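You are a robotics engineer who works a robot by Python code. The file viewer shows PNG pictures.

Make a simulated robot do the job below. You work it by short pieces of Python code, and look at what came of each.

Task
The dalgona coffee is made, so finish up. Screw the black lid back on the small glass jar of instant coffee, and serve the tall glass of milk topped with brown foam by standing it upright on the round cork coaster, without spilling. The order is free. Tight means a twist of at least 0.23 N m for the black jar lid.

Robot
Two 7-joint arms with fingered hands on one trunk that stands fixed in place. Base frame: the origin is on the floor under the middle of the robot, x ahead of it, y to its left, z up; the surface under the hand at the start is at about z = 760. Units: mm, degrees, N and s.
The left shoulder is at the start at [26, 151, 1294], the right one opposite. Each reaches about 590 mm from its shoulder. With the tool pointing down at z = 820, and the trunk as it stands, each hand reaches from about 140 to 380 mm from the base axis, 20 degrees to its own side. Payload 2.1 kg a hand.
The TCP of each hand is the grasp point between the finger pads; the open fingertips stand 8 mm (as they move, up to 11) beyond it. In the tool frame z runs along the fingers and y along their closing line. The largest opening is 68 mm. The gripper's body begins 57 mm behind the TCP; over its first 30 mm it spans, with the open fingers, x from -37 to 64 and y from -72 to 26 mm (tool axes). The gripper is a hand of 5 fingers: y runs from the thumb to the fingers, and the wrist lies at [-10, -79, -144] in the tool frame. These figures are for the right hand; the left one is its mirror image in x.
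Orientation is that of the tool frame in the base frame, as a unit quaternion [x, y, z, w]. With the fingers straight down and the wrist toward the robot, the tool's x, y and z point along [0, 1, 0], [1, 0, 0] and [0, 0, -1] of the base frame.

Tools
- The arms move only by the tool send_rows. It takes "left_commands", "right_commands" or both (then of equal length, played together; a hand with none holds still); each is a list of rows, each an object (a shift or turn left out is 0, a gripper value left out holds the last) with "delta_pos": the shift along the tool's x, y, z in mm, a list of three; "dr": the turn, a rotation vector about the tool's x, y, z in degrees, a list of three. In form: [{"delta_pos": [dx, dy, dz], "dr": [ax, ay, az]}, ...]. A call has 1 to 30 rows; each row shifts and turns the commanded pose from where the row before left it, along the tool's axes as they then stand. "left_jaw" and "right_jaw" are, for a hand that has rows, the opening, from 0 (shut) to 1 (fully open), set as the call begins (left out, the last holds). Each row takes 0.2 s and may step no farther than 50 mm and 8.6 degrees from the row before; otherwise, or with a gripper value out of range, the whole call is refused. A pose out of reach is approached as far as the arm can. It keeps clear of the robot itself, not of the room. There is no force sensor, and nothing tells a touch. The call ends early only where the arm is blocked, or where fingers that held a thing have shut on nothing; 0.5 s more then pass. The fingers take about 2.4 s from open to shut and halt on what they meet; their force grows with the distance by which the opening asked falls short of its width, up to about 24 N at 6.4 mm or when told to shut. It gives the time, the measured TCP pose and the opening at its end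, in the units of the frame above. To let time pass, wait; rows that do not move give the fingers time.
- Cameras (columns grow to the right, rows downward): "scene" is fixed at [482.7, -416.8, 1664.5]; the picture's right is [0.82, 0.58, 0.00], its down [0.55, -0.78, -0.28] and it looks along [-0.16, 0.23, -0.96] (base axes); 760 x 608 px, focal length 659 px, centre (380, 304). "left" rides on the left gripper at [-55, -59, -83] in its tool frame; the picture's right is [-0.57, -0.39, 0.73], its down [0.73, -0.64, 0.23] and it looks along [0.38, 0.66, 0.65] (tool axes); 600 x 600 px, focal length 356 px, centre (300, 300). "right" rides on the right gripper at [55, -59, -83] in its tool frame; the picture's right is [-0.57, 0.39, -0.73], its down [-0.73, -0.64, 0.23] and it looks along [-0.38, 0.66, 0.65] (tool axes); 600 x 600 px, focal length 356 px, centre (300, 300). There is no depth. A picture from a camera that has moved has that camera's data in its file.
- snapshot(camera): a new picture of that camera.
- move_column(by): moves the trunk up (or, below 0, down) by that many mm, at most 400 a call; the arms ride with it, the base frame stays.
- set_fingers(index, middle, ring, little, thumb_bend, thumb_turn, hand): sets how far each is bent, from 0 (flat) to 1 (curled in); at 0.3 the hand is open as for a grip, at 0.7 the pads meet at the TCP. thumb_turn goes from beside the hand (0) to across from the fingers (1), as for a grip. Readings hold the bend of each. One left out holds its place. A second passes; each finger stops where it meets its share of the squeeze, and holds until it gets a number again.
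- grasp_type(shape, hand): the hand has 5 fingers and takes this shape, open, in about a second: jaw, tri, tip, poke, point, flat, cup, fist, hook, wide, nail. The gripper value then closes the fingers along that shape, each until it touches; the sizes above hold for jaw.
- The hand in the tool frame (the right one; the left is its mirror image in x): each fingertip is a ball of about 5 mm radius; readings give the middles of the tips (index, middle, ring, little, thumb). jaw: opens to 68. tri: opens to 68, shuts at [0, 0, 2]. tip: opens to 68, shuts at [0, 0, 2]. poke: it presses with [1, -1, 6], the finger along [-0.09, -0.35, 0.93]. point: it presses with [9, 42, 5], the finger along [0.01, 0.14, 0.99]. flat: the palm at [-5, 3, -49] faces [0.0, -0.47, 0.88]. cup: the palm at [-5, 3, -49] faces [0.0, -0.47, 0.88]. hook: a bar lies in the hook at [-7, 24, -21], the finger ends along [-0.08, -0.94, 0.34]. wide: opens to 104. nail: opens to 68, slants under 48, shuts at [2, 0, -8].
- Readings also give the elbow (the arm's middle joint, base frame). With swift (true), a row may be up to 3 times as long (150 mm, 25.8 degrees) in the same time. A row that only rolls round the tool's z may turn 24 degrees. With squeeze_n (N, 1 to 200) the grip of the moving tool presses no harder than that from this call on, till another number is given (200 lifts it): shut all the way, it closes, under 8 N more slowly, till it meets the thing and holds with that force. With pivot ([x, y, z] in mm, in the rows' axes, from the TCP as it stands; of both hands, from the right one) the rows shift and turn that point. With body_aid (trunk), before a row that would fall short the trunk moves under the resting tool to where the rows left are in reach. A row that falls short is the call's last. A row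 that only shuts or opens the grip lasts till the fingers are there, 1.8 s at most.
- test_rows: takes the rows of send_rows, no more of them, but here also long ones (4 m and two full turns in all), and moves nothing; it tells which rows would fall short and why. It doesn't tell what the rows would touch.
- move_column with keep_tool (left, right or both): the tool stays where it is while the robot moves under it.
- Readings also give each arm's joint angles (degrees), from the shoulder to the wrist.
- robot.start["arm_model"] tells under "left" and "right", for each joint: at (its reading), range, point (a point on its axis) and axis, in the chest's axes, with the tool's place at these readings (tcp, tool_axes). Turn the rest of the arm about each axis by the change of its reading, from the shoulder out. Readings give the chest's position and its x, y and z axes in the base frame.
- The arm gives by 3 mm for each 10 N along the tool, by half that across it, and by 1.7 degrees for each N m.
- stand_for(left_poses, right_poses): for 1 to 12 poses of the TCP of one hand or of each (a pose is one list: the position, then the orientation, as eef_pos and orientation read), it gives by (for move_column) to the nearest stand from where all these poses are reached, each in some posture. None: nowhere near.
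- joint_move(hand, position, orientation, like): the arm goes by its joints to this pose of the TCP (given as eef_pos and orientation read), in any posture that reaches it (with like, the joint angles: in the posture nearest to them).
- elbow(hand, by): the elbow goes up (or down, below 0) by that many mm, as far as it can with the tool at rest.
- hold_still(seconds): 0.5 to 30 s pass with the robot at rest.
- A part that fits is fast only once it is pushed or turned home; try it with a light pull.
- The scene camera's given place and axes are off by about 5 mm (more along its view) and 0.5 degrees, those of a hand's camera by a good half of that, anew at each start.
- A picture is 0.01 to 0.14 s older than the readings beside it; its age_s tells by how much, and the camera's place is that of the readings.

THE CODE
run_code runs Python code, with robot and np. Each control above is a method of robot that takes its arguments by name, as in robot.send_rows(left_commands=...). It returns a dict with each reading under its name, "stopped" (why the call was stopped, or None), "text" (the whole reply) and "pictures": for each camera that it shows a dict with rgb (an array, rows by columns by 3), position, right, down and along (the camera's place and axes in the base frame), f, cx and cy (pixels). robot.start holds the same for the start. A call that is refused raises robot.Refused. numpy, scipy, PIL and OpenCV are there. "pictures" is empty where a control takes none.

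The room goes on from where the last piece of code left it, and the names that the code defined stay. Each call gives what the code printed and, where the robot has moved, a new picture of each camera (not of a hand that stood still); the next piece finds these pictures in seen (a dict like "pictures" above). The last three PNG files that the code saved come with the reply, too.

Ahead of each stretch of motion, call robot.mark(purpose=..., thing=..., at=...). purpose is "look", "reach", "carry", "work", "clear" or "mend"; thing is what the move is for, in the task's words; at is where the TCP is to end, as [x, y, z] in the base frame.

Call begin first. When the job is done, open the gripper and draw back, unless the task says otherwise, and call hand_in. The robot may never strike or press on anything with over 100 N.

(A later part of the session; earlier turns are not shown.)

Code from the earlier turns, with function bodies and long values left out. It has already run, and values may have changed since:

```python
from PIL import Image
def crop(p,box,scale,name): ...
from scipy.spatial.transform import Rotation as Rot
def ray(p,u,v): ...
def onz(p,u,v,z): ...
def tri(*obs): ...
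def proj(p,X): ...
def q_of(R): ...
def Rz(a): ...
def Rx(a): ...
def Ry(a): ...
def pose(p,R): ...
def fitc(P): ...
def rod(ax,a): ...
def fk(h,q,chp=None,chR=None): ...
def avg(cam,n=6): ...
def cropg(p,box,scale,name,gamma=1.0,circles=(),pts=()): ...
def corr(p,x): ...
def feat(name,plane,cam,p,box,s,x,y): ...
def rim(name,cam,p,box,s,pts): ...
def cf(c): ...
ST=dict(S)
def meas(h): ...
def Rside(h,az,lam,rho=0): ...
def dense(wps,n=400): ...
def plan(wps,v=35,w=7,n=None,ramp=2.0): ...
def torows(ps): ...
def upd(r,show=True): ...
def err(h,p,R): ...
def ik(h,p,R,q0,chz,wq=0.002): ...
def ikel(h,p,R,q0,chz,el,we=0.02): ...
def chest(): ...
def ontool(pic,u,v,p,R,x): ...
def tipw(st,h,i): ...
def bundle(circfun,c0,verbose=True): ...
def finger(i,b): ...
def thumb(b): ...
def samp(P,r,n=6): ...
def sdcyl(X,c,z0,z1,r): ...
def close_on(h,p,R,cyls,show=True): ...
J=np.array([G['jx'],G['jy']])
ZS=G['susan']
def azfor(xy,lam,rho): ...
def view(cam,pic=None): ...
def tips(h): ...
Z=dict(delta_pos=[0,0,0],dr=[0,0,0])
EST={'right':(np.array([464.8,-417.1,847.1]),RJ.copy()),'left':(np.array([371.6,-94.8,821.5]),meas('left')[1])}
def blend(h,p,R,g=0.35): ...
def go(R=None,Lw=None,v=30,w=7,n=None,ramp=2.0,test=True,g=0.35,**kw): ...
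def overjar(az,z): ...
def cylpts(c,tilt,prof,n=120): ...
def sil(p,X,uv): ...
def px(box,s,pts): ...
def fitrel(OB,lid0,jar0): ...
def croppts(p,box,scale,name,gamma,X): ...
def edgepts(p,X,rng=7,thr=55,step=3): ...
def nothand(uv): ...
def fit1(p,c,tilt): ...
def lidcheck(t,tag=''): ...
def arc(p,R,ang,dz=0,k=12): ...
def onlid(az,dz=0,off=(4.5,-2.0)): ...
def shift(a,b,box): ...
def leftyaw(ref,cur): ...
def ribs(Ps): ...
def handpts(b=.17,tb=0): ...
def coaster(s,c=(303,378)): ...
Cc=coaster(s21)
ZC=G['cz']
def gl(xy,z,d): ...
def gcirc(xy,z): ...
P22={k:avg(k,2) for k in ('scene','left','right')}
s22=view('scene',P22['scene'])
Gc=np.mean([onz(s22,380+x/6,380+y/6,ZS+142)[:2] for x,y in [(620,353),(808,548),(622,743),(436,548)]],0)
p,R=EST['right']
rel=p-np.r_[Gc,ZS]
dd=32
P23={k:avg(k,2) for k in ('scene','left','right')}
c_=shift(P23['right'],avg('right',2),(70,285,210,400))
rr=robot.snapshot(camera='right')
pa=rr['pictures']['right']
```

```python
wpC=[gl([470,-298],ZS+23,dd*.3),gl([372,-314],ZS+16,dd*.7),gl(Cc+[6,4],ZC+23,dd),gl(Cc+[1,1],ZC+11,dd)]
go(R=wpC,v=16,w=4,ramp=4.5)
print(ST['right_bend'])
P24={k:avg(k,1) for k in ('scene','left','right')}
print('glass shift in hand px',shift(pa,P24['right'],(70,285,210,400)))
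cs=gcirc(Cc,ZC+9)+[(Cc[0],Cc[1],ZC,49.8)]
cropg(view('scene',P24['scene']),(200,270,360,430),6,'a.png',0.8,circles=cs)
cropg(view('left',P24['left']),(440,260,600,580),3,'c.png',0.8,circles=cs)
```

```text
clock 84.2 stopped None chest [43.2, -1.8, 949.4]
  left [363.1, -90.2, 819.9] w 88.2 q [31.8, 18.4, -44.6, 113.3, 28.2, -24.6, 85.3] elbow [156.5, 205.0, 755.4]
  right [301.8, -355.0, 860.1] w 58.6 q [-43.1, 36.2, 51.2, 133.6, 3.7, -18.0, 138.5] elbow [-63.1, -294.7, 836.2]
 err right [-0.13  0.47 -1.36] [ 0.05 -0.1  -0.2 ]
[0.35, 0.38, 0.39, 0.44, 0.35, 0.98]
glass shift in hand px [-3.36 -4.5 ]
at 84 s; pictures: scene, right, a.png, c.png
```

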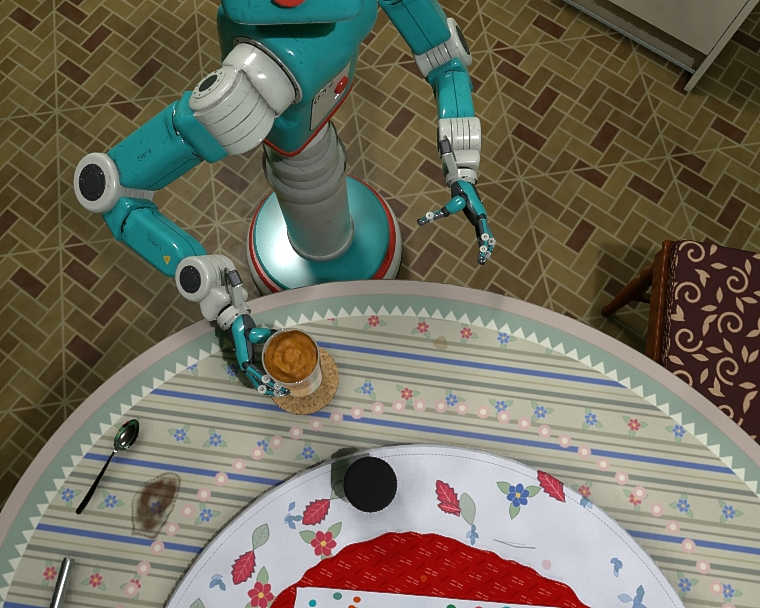

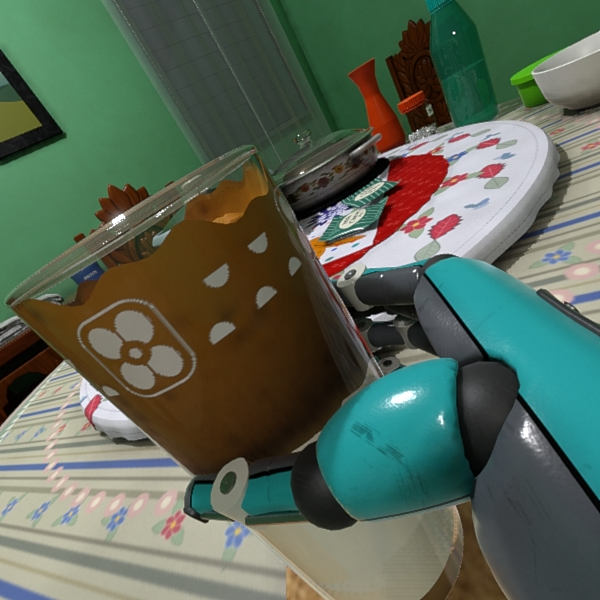

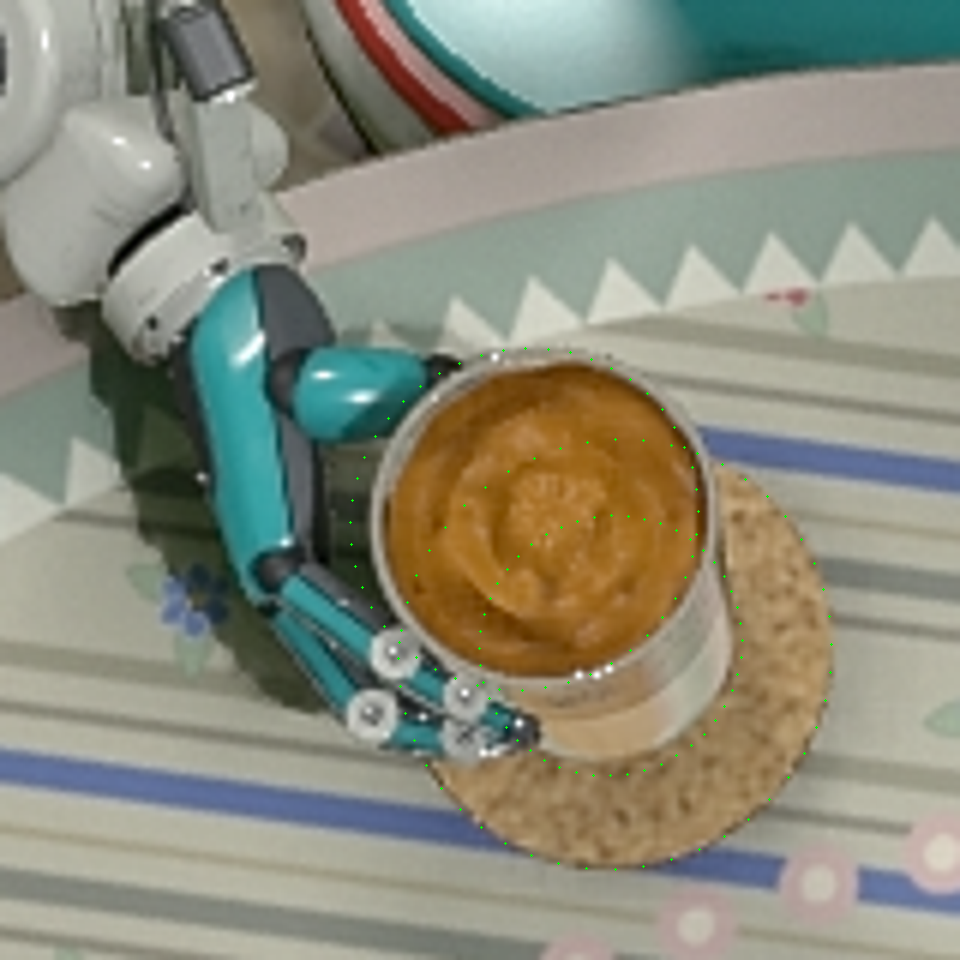

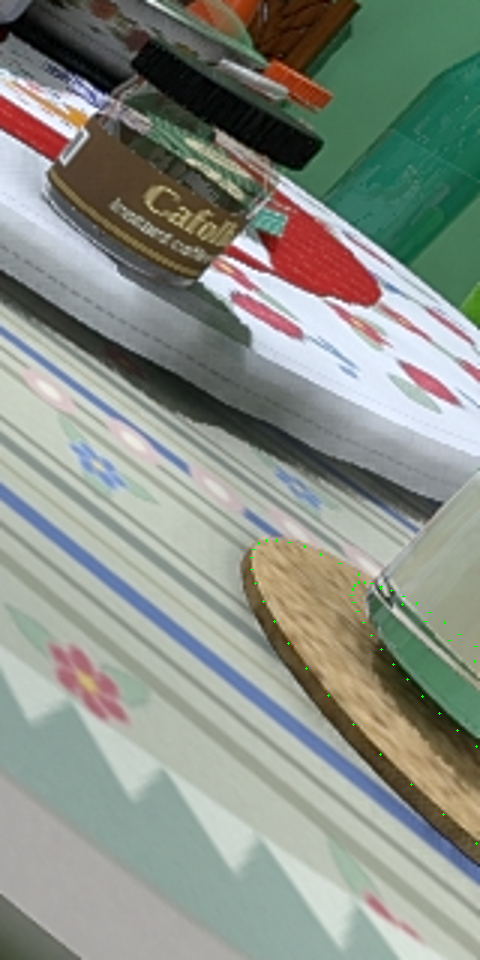

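```python
p,R=EST['right'];R2=Rot.from_rotvec(np.radians([-0.5,-1.1,0])).as_matrix()@R
go(R=[(p+[1.4,-0.8,-6.5],R2),(p+[1.4,-0.8,-11.7],R2)],n=6,ramp=3)
print(ST['right_bend'],ST['right_fingertips'])
P25={k:avg(k,1) for k in ('scene','left','right')}
print('glass shift in hand px vs hanging',shift(P24['right'],P25['right'],(70,285,210,400)),'vs standing',shift(P22['right'],P25['right'],(70,285,210,400)))
cs=gcirc(Cc,ZC)+[(Cc[0],Cc[1],ZC,49.8)]
cropg(view('scene',P25['scene']),(200,270,360,430),6,'a.png',0.8,circles=cs)
cropg(view('left',P25['left']),(500,400,600,560),6,'c.png',0.8,circles=cs)
```

```text
clock 85.7 stopped None chest [41.4, -0.2, 950.7]
  left [362.9, -90.0, 820.0] w 88.2 q [31.9, 18.3, -44.7, 113.1, 28.3, -24.5, 85.3] elbow [156.5, 205.0, 755.4]
  right [302.8, -355.4, 849.8] w 59.5 q [-40.0, 34.2, 47.7, 131.2, 1.3, -15.1, 137.1] elbow [-60.0, -291.2, 824.1]
 err right [-0.48  0.71  0.52] [ 0.01  0.28 -0.08]
[0.35, 0.38, 0.39, 0.44, 0.35, 0.97] [[5.3, 34.9, 2.9], [-6.6, 32.0, 2.7], [-17.9, 32.2, 1.8], [-28.4, 28.4, -7.8], [2.1, -33.6, 2.6]]
glass shift in hand px vs hanging [-2.19 -7.5 ] vs standing [-4.34 -3.99]
at 86 s; pictures: scene, right, a.png, c.png
```

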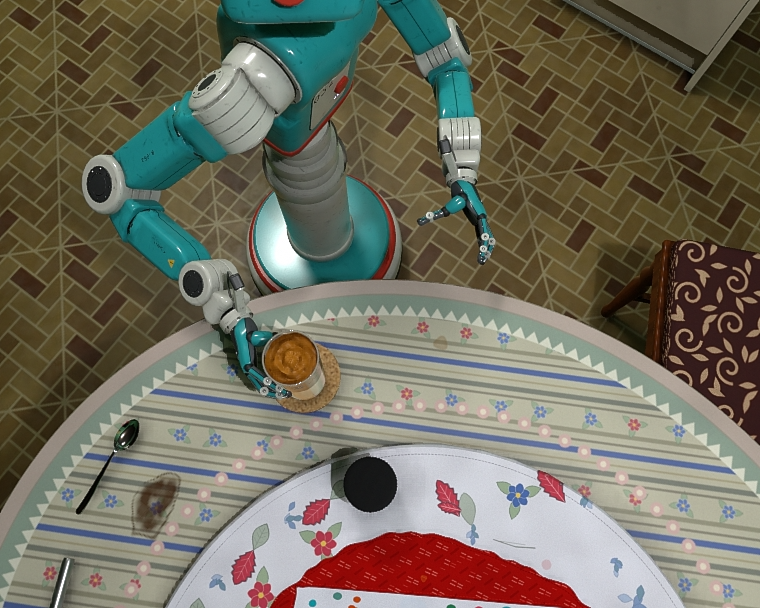

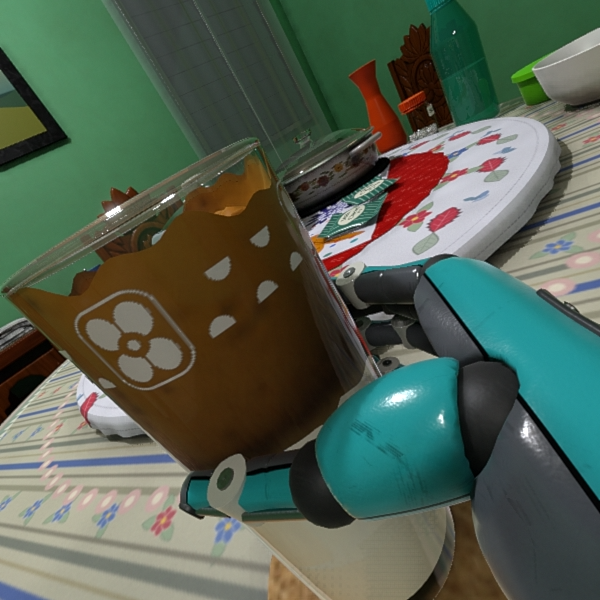

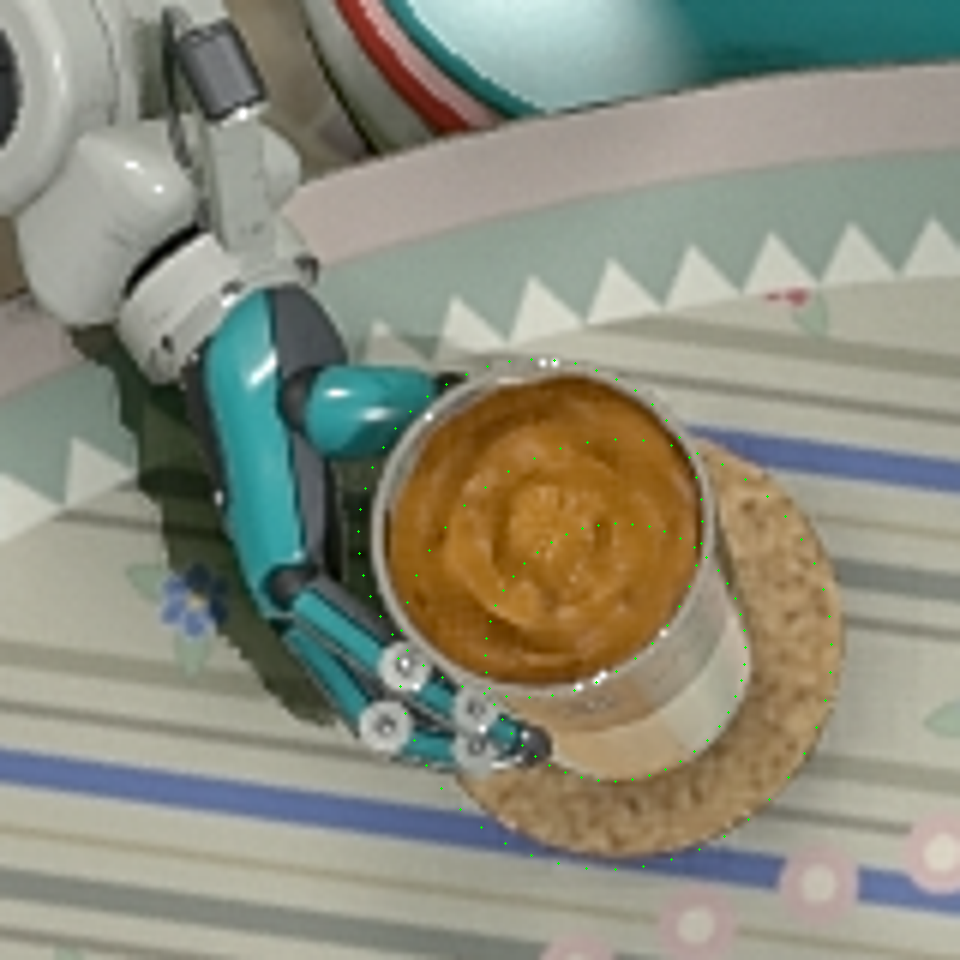

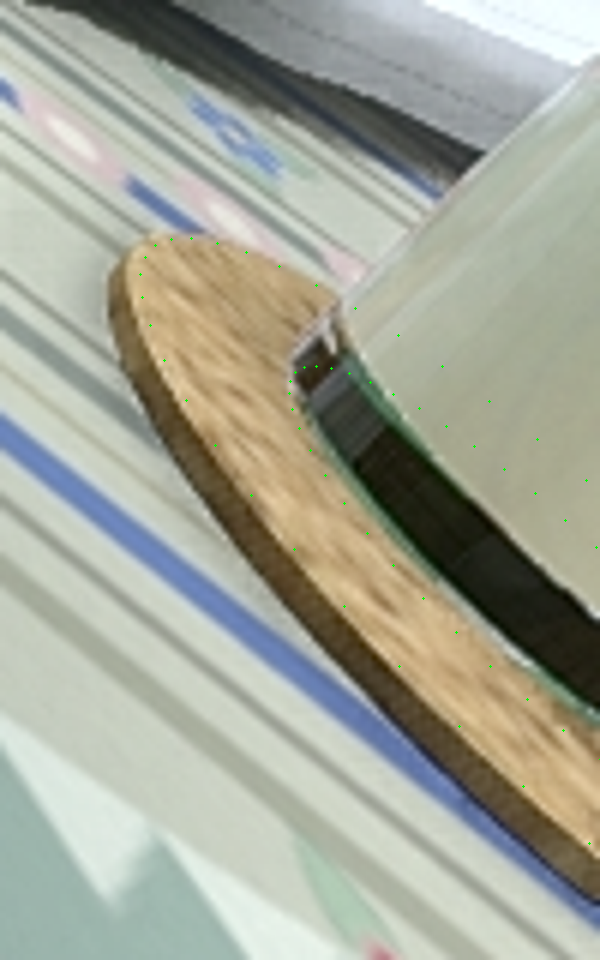

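```python
p,R=EST['right'];bk=-R[:,2].copy();bk[2]=0;bk/=np.linalg.norm(bk)
wp=[(p+bk*45+[0,0,3],R),(p+bk*100+[0,-10,30],R)]
a=plan([EST['right']]+wp,v=20,ramp=2.5)
t=robot.test_rows(right_commands=torows(a))['text'];print(t)
if 'every row' in t:
    robot.mark(purpose='clear',thing='tall glass of milk topped with brown foam',at=wp[-1][0].tolist())
    r=upd(robot.send_rows(right_commands=[Z]+torows(a),right_jaw=0.92));err('right',*wp[-1]);blend('right',*wp[-1])
    P26={k:avg(k,2) for k in ('scene','left','right')}
    Cc2=Cc+[0.8,3.5];cs=gcirc(Cc2,ZC)+[(Cc2[0],Cc2[1],ZC,49.8)]
    cropg(view('scene',P26['scene']),(200,280,440,530),4,'a.png',0.8,circles=cs)
    cropg(view('left',P26['left']),(420,240,600,560),3.3,'c.png',0.7)
```

```text
every row is in reach
right fingertips at the last pose, as now bent (base frame): [[223.0, -429.0, 886.0], [222.0, -428.0, 874.0], [220.0, -430.0, 863.0], [210.0, -430.0, 853.0], [200.0, -366.0, 876.0]]
clock 88.8 stopped None chest [41.1, -0.1, 950.7]
  left [362.9, -90.1, 820.0] w 88.2 q [32.0, 18.3, -44.7, 113.0, 28.3, -24.5, 85.3] elbow [154.0, 199.3, 753.0]
  right [209.1, -398.1, 877.4] w 96.9 q [-66.9, 24.0, 69.5, 126.8, 11.9, 10.3, 143.0] elbow [-124.9, -261.5, 894.1]
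 err right [ 0.21  1.24 -2.06] [-0.3   0.04 -0.22]
at 89 s; pictures: scene, right, a.png, c.png
```

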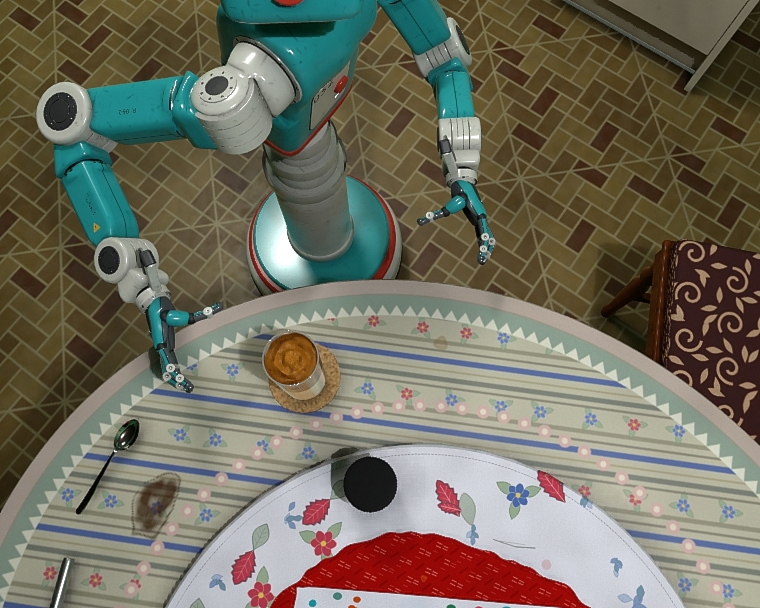

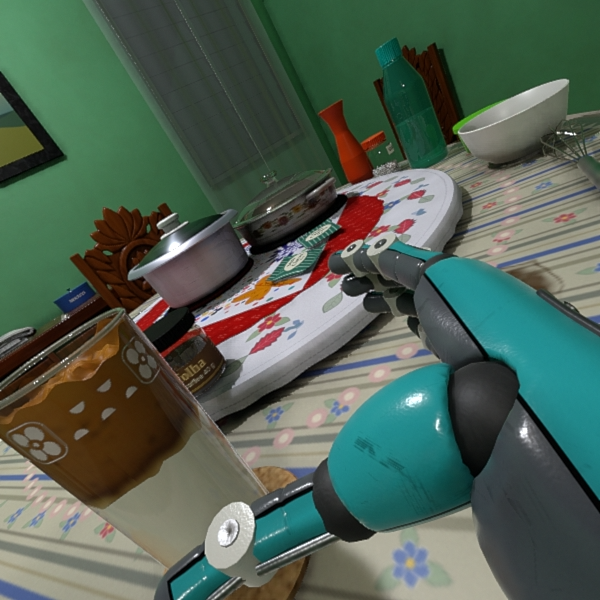

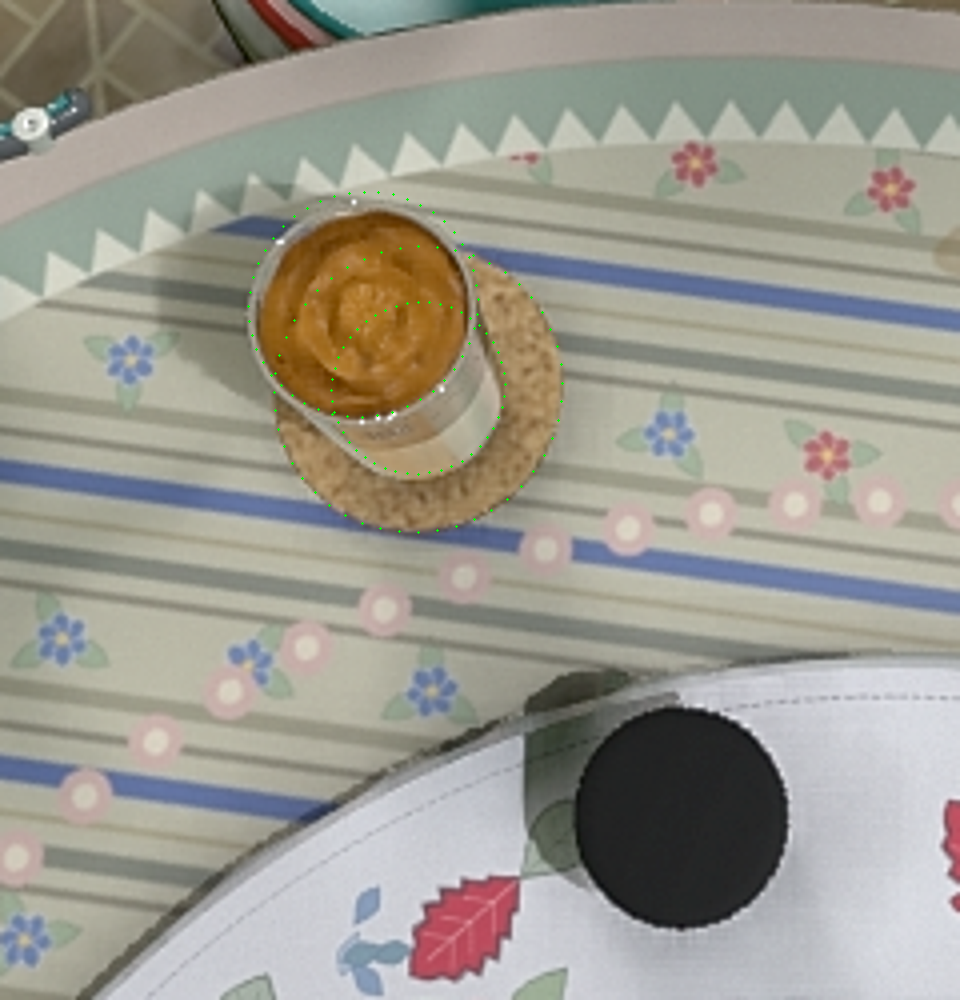

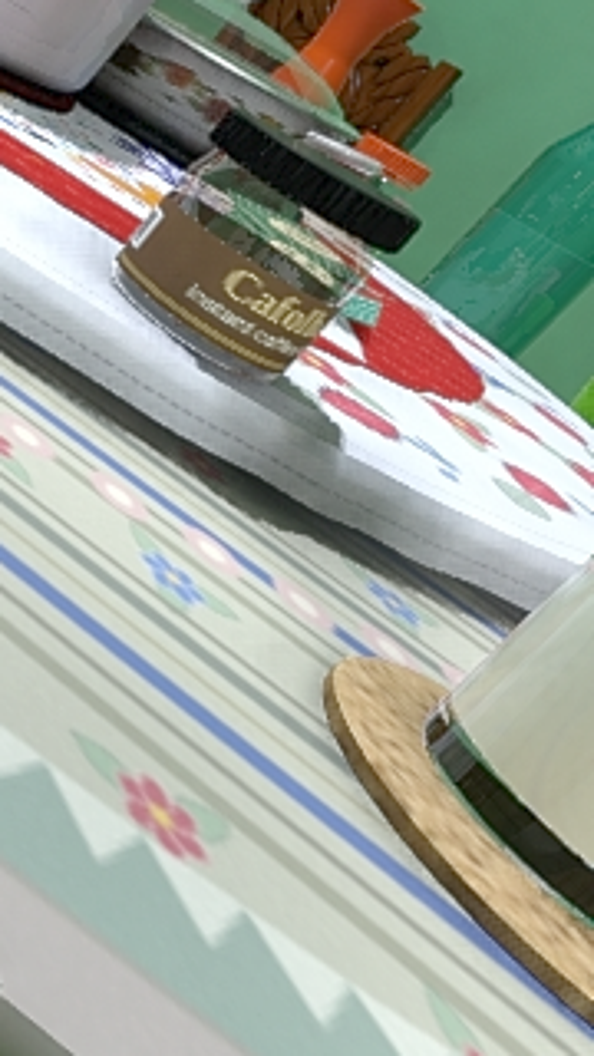

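Request:
hand_in()

```text
Handed in.
```

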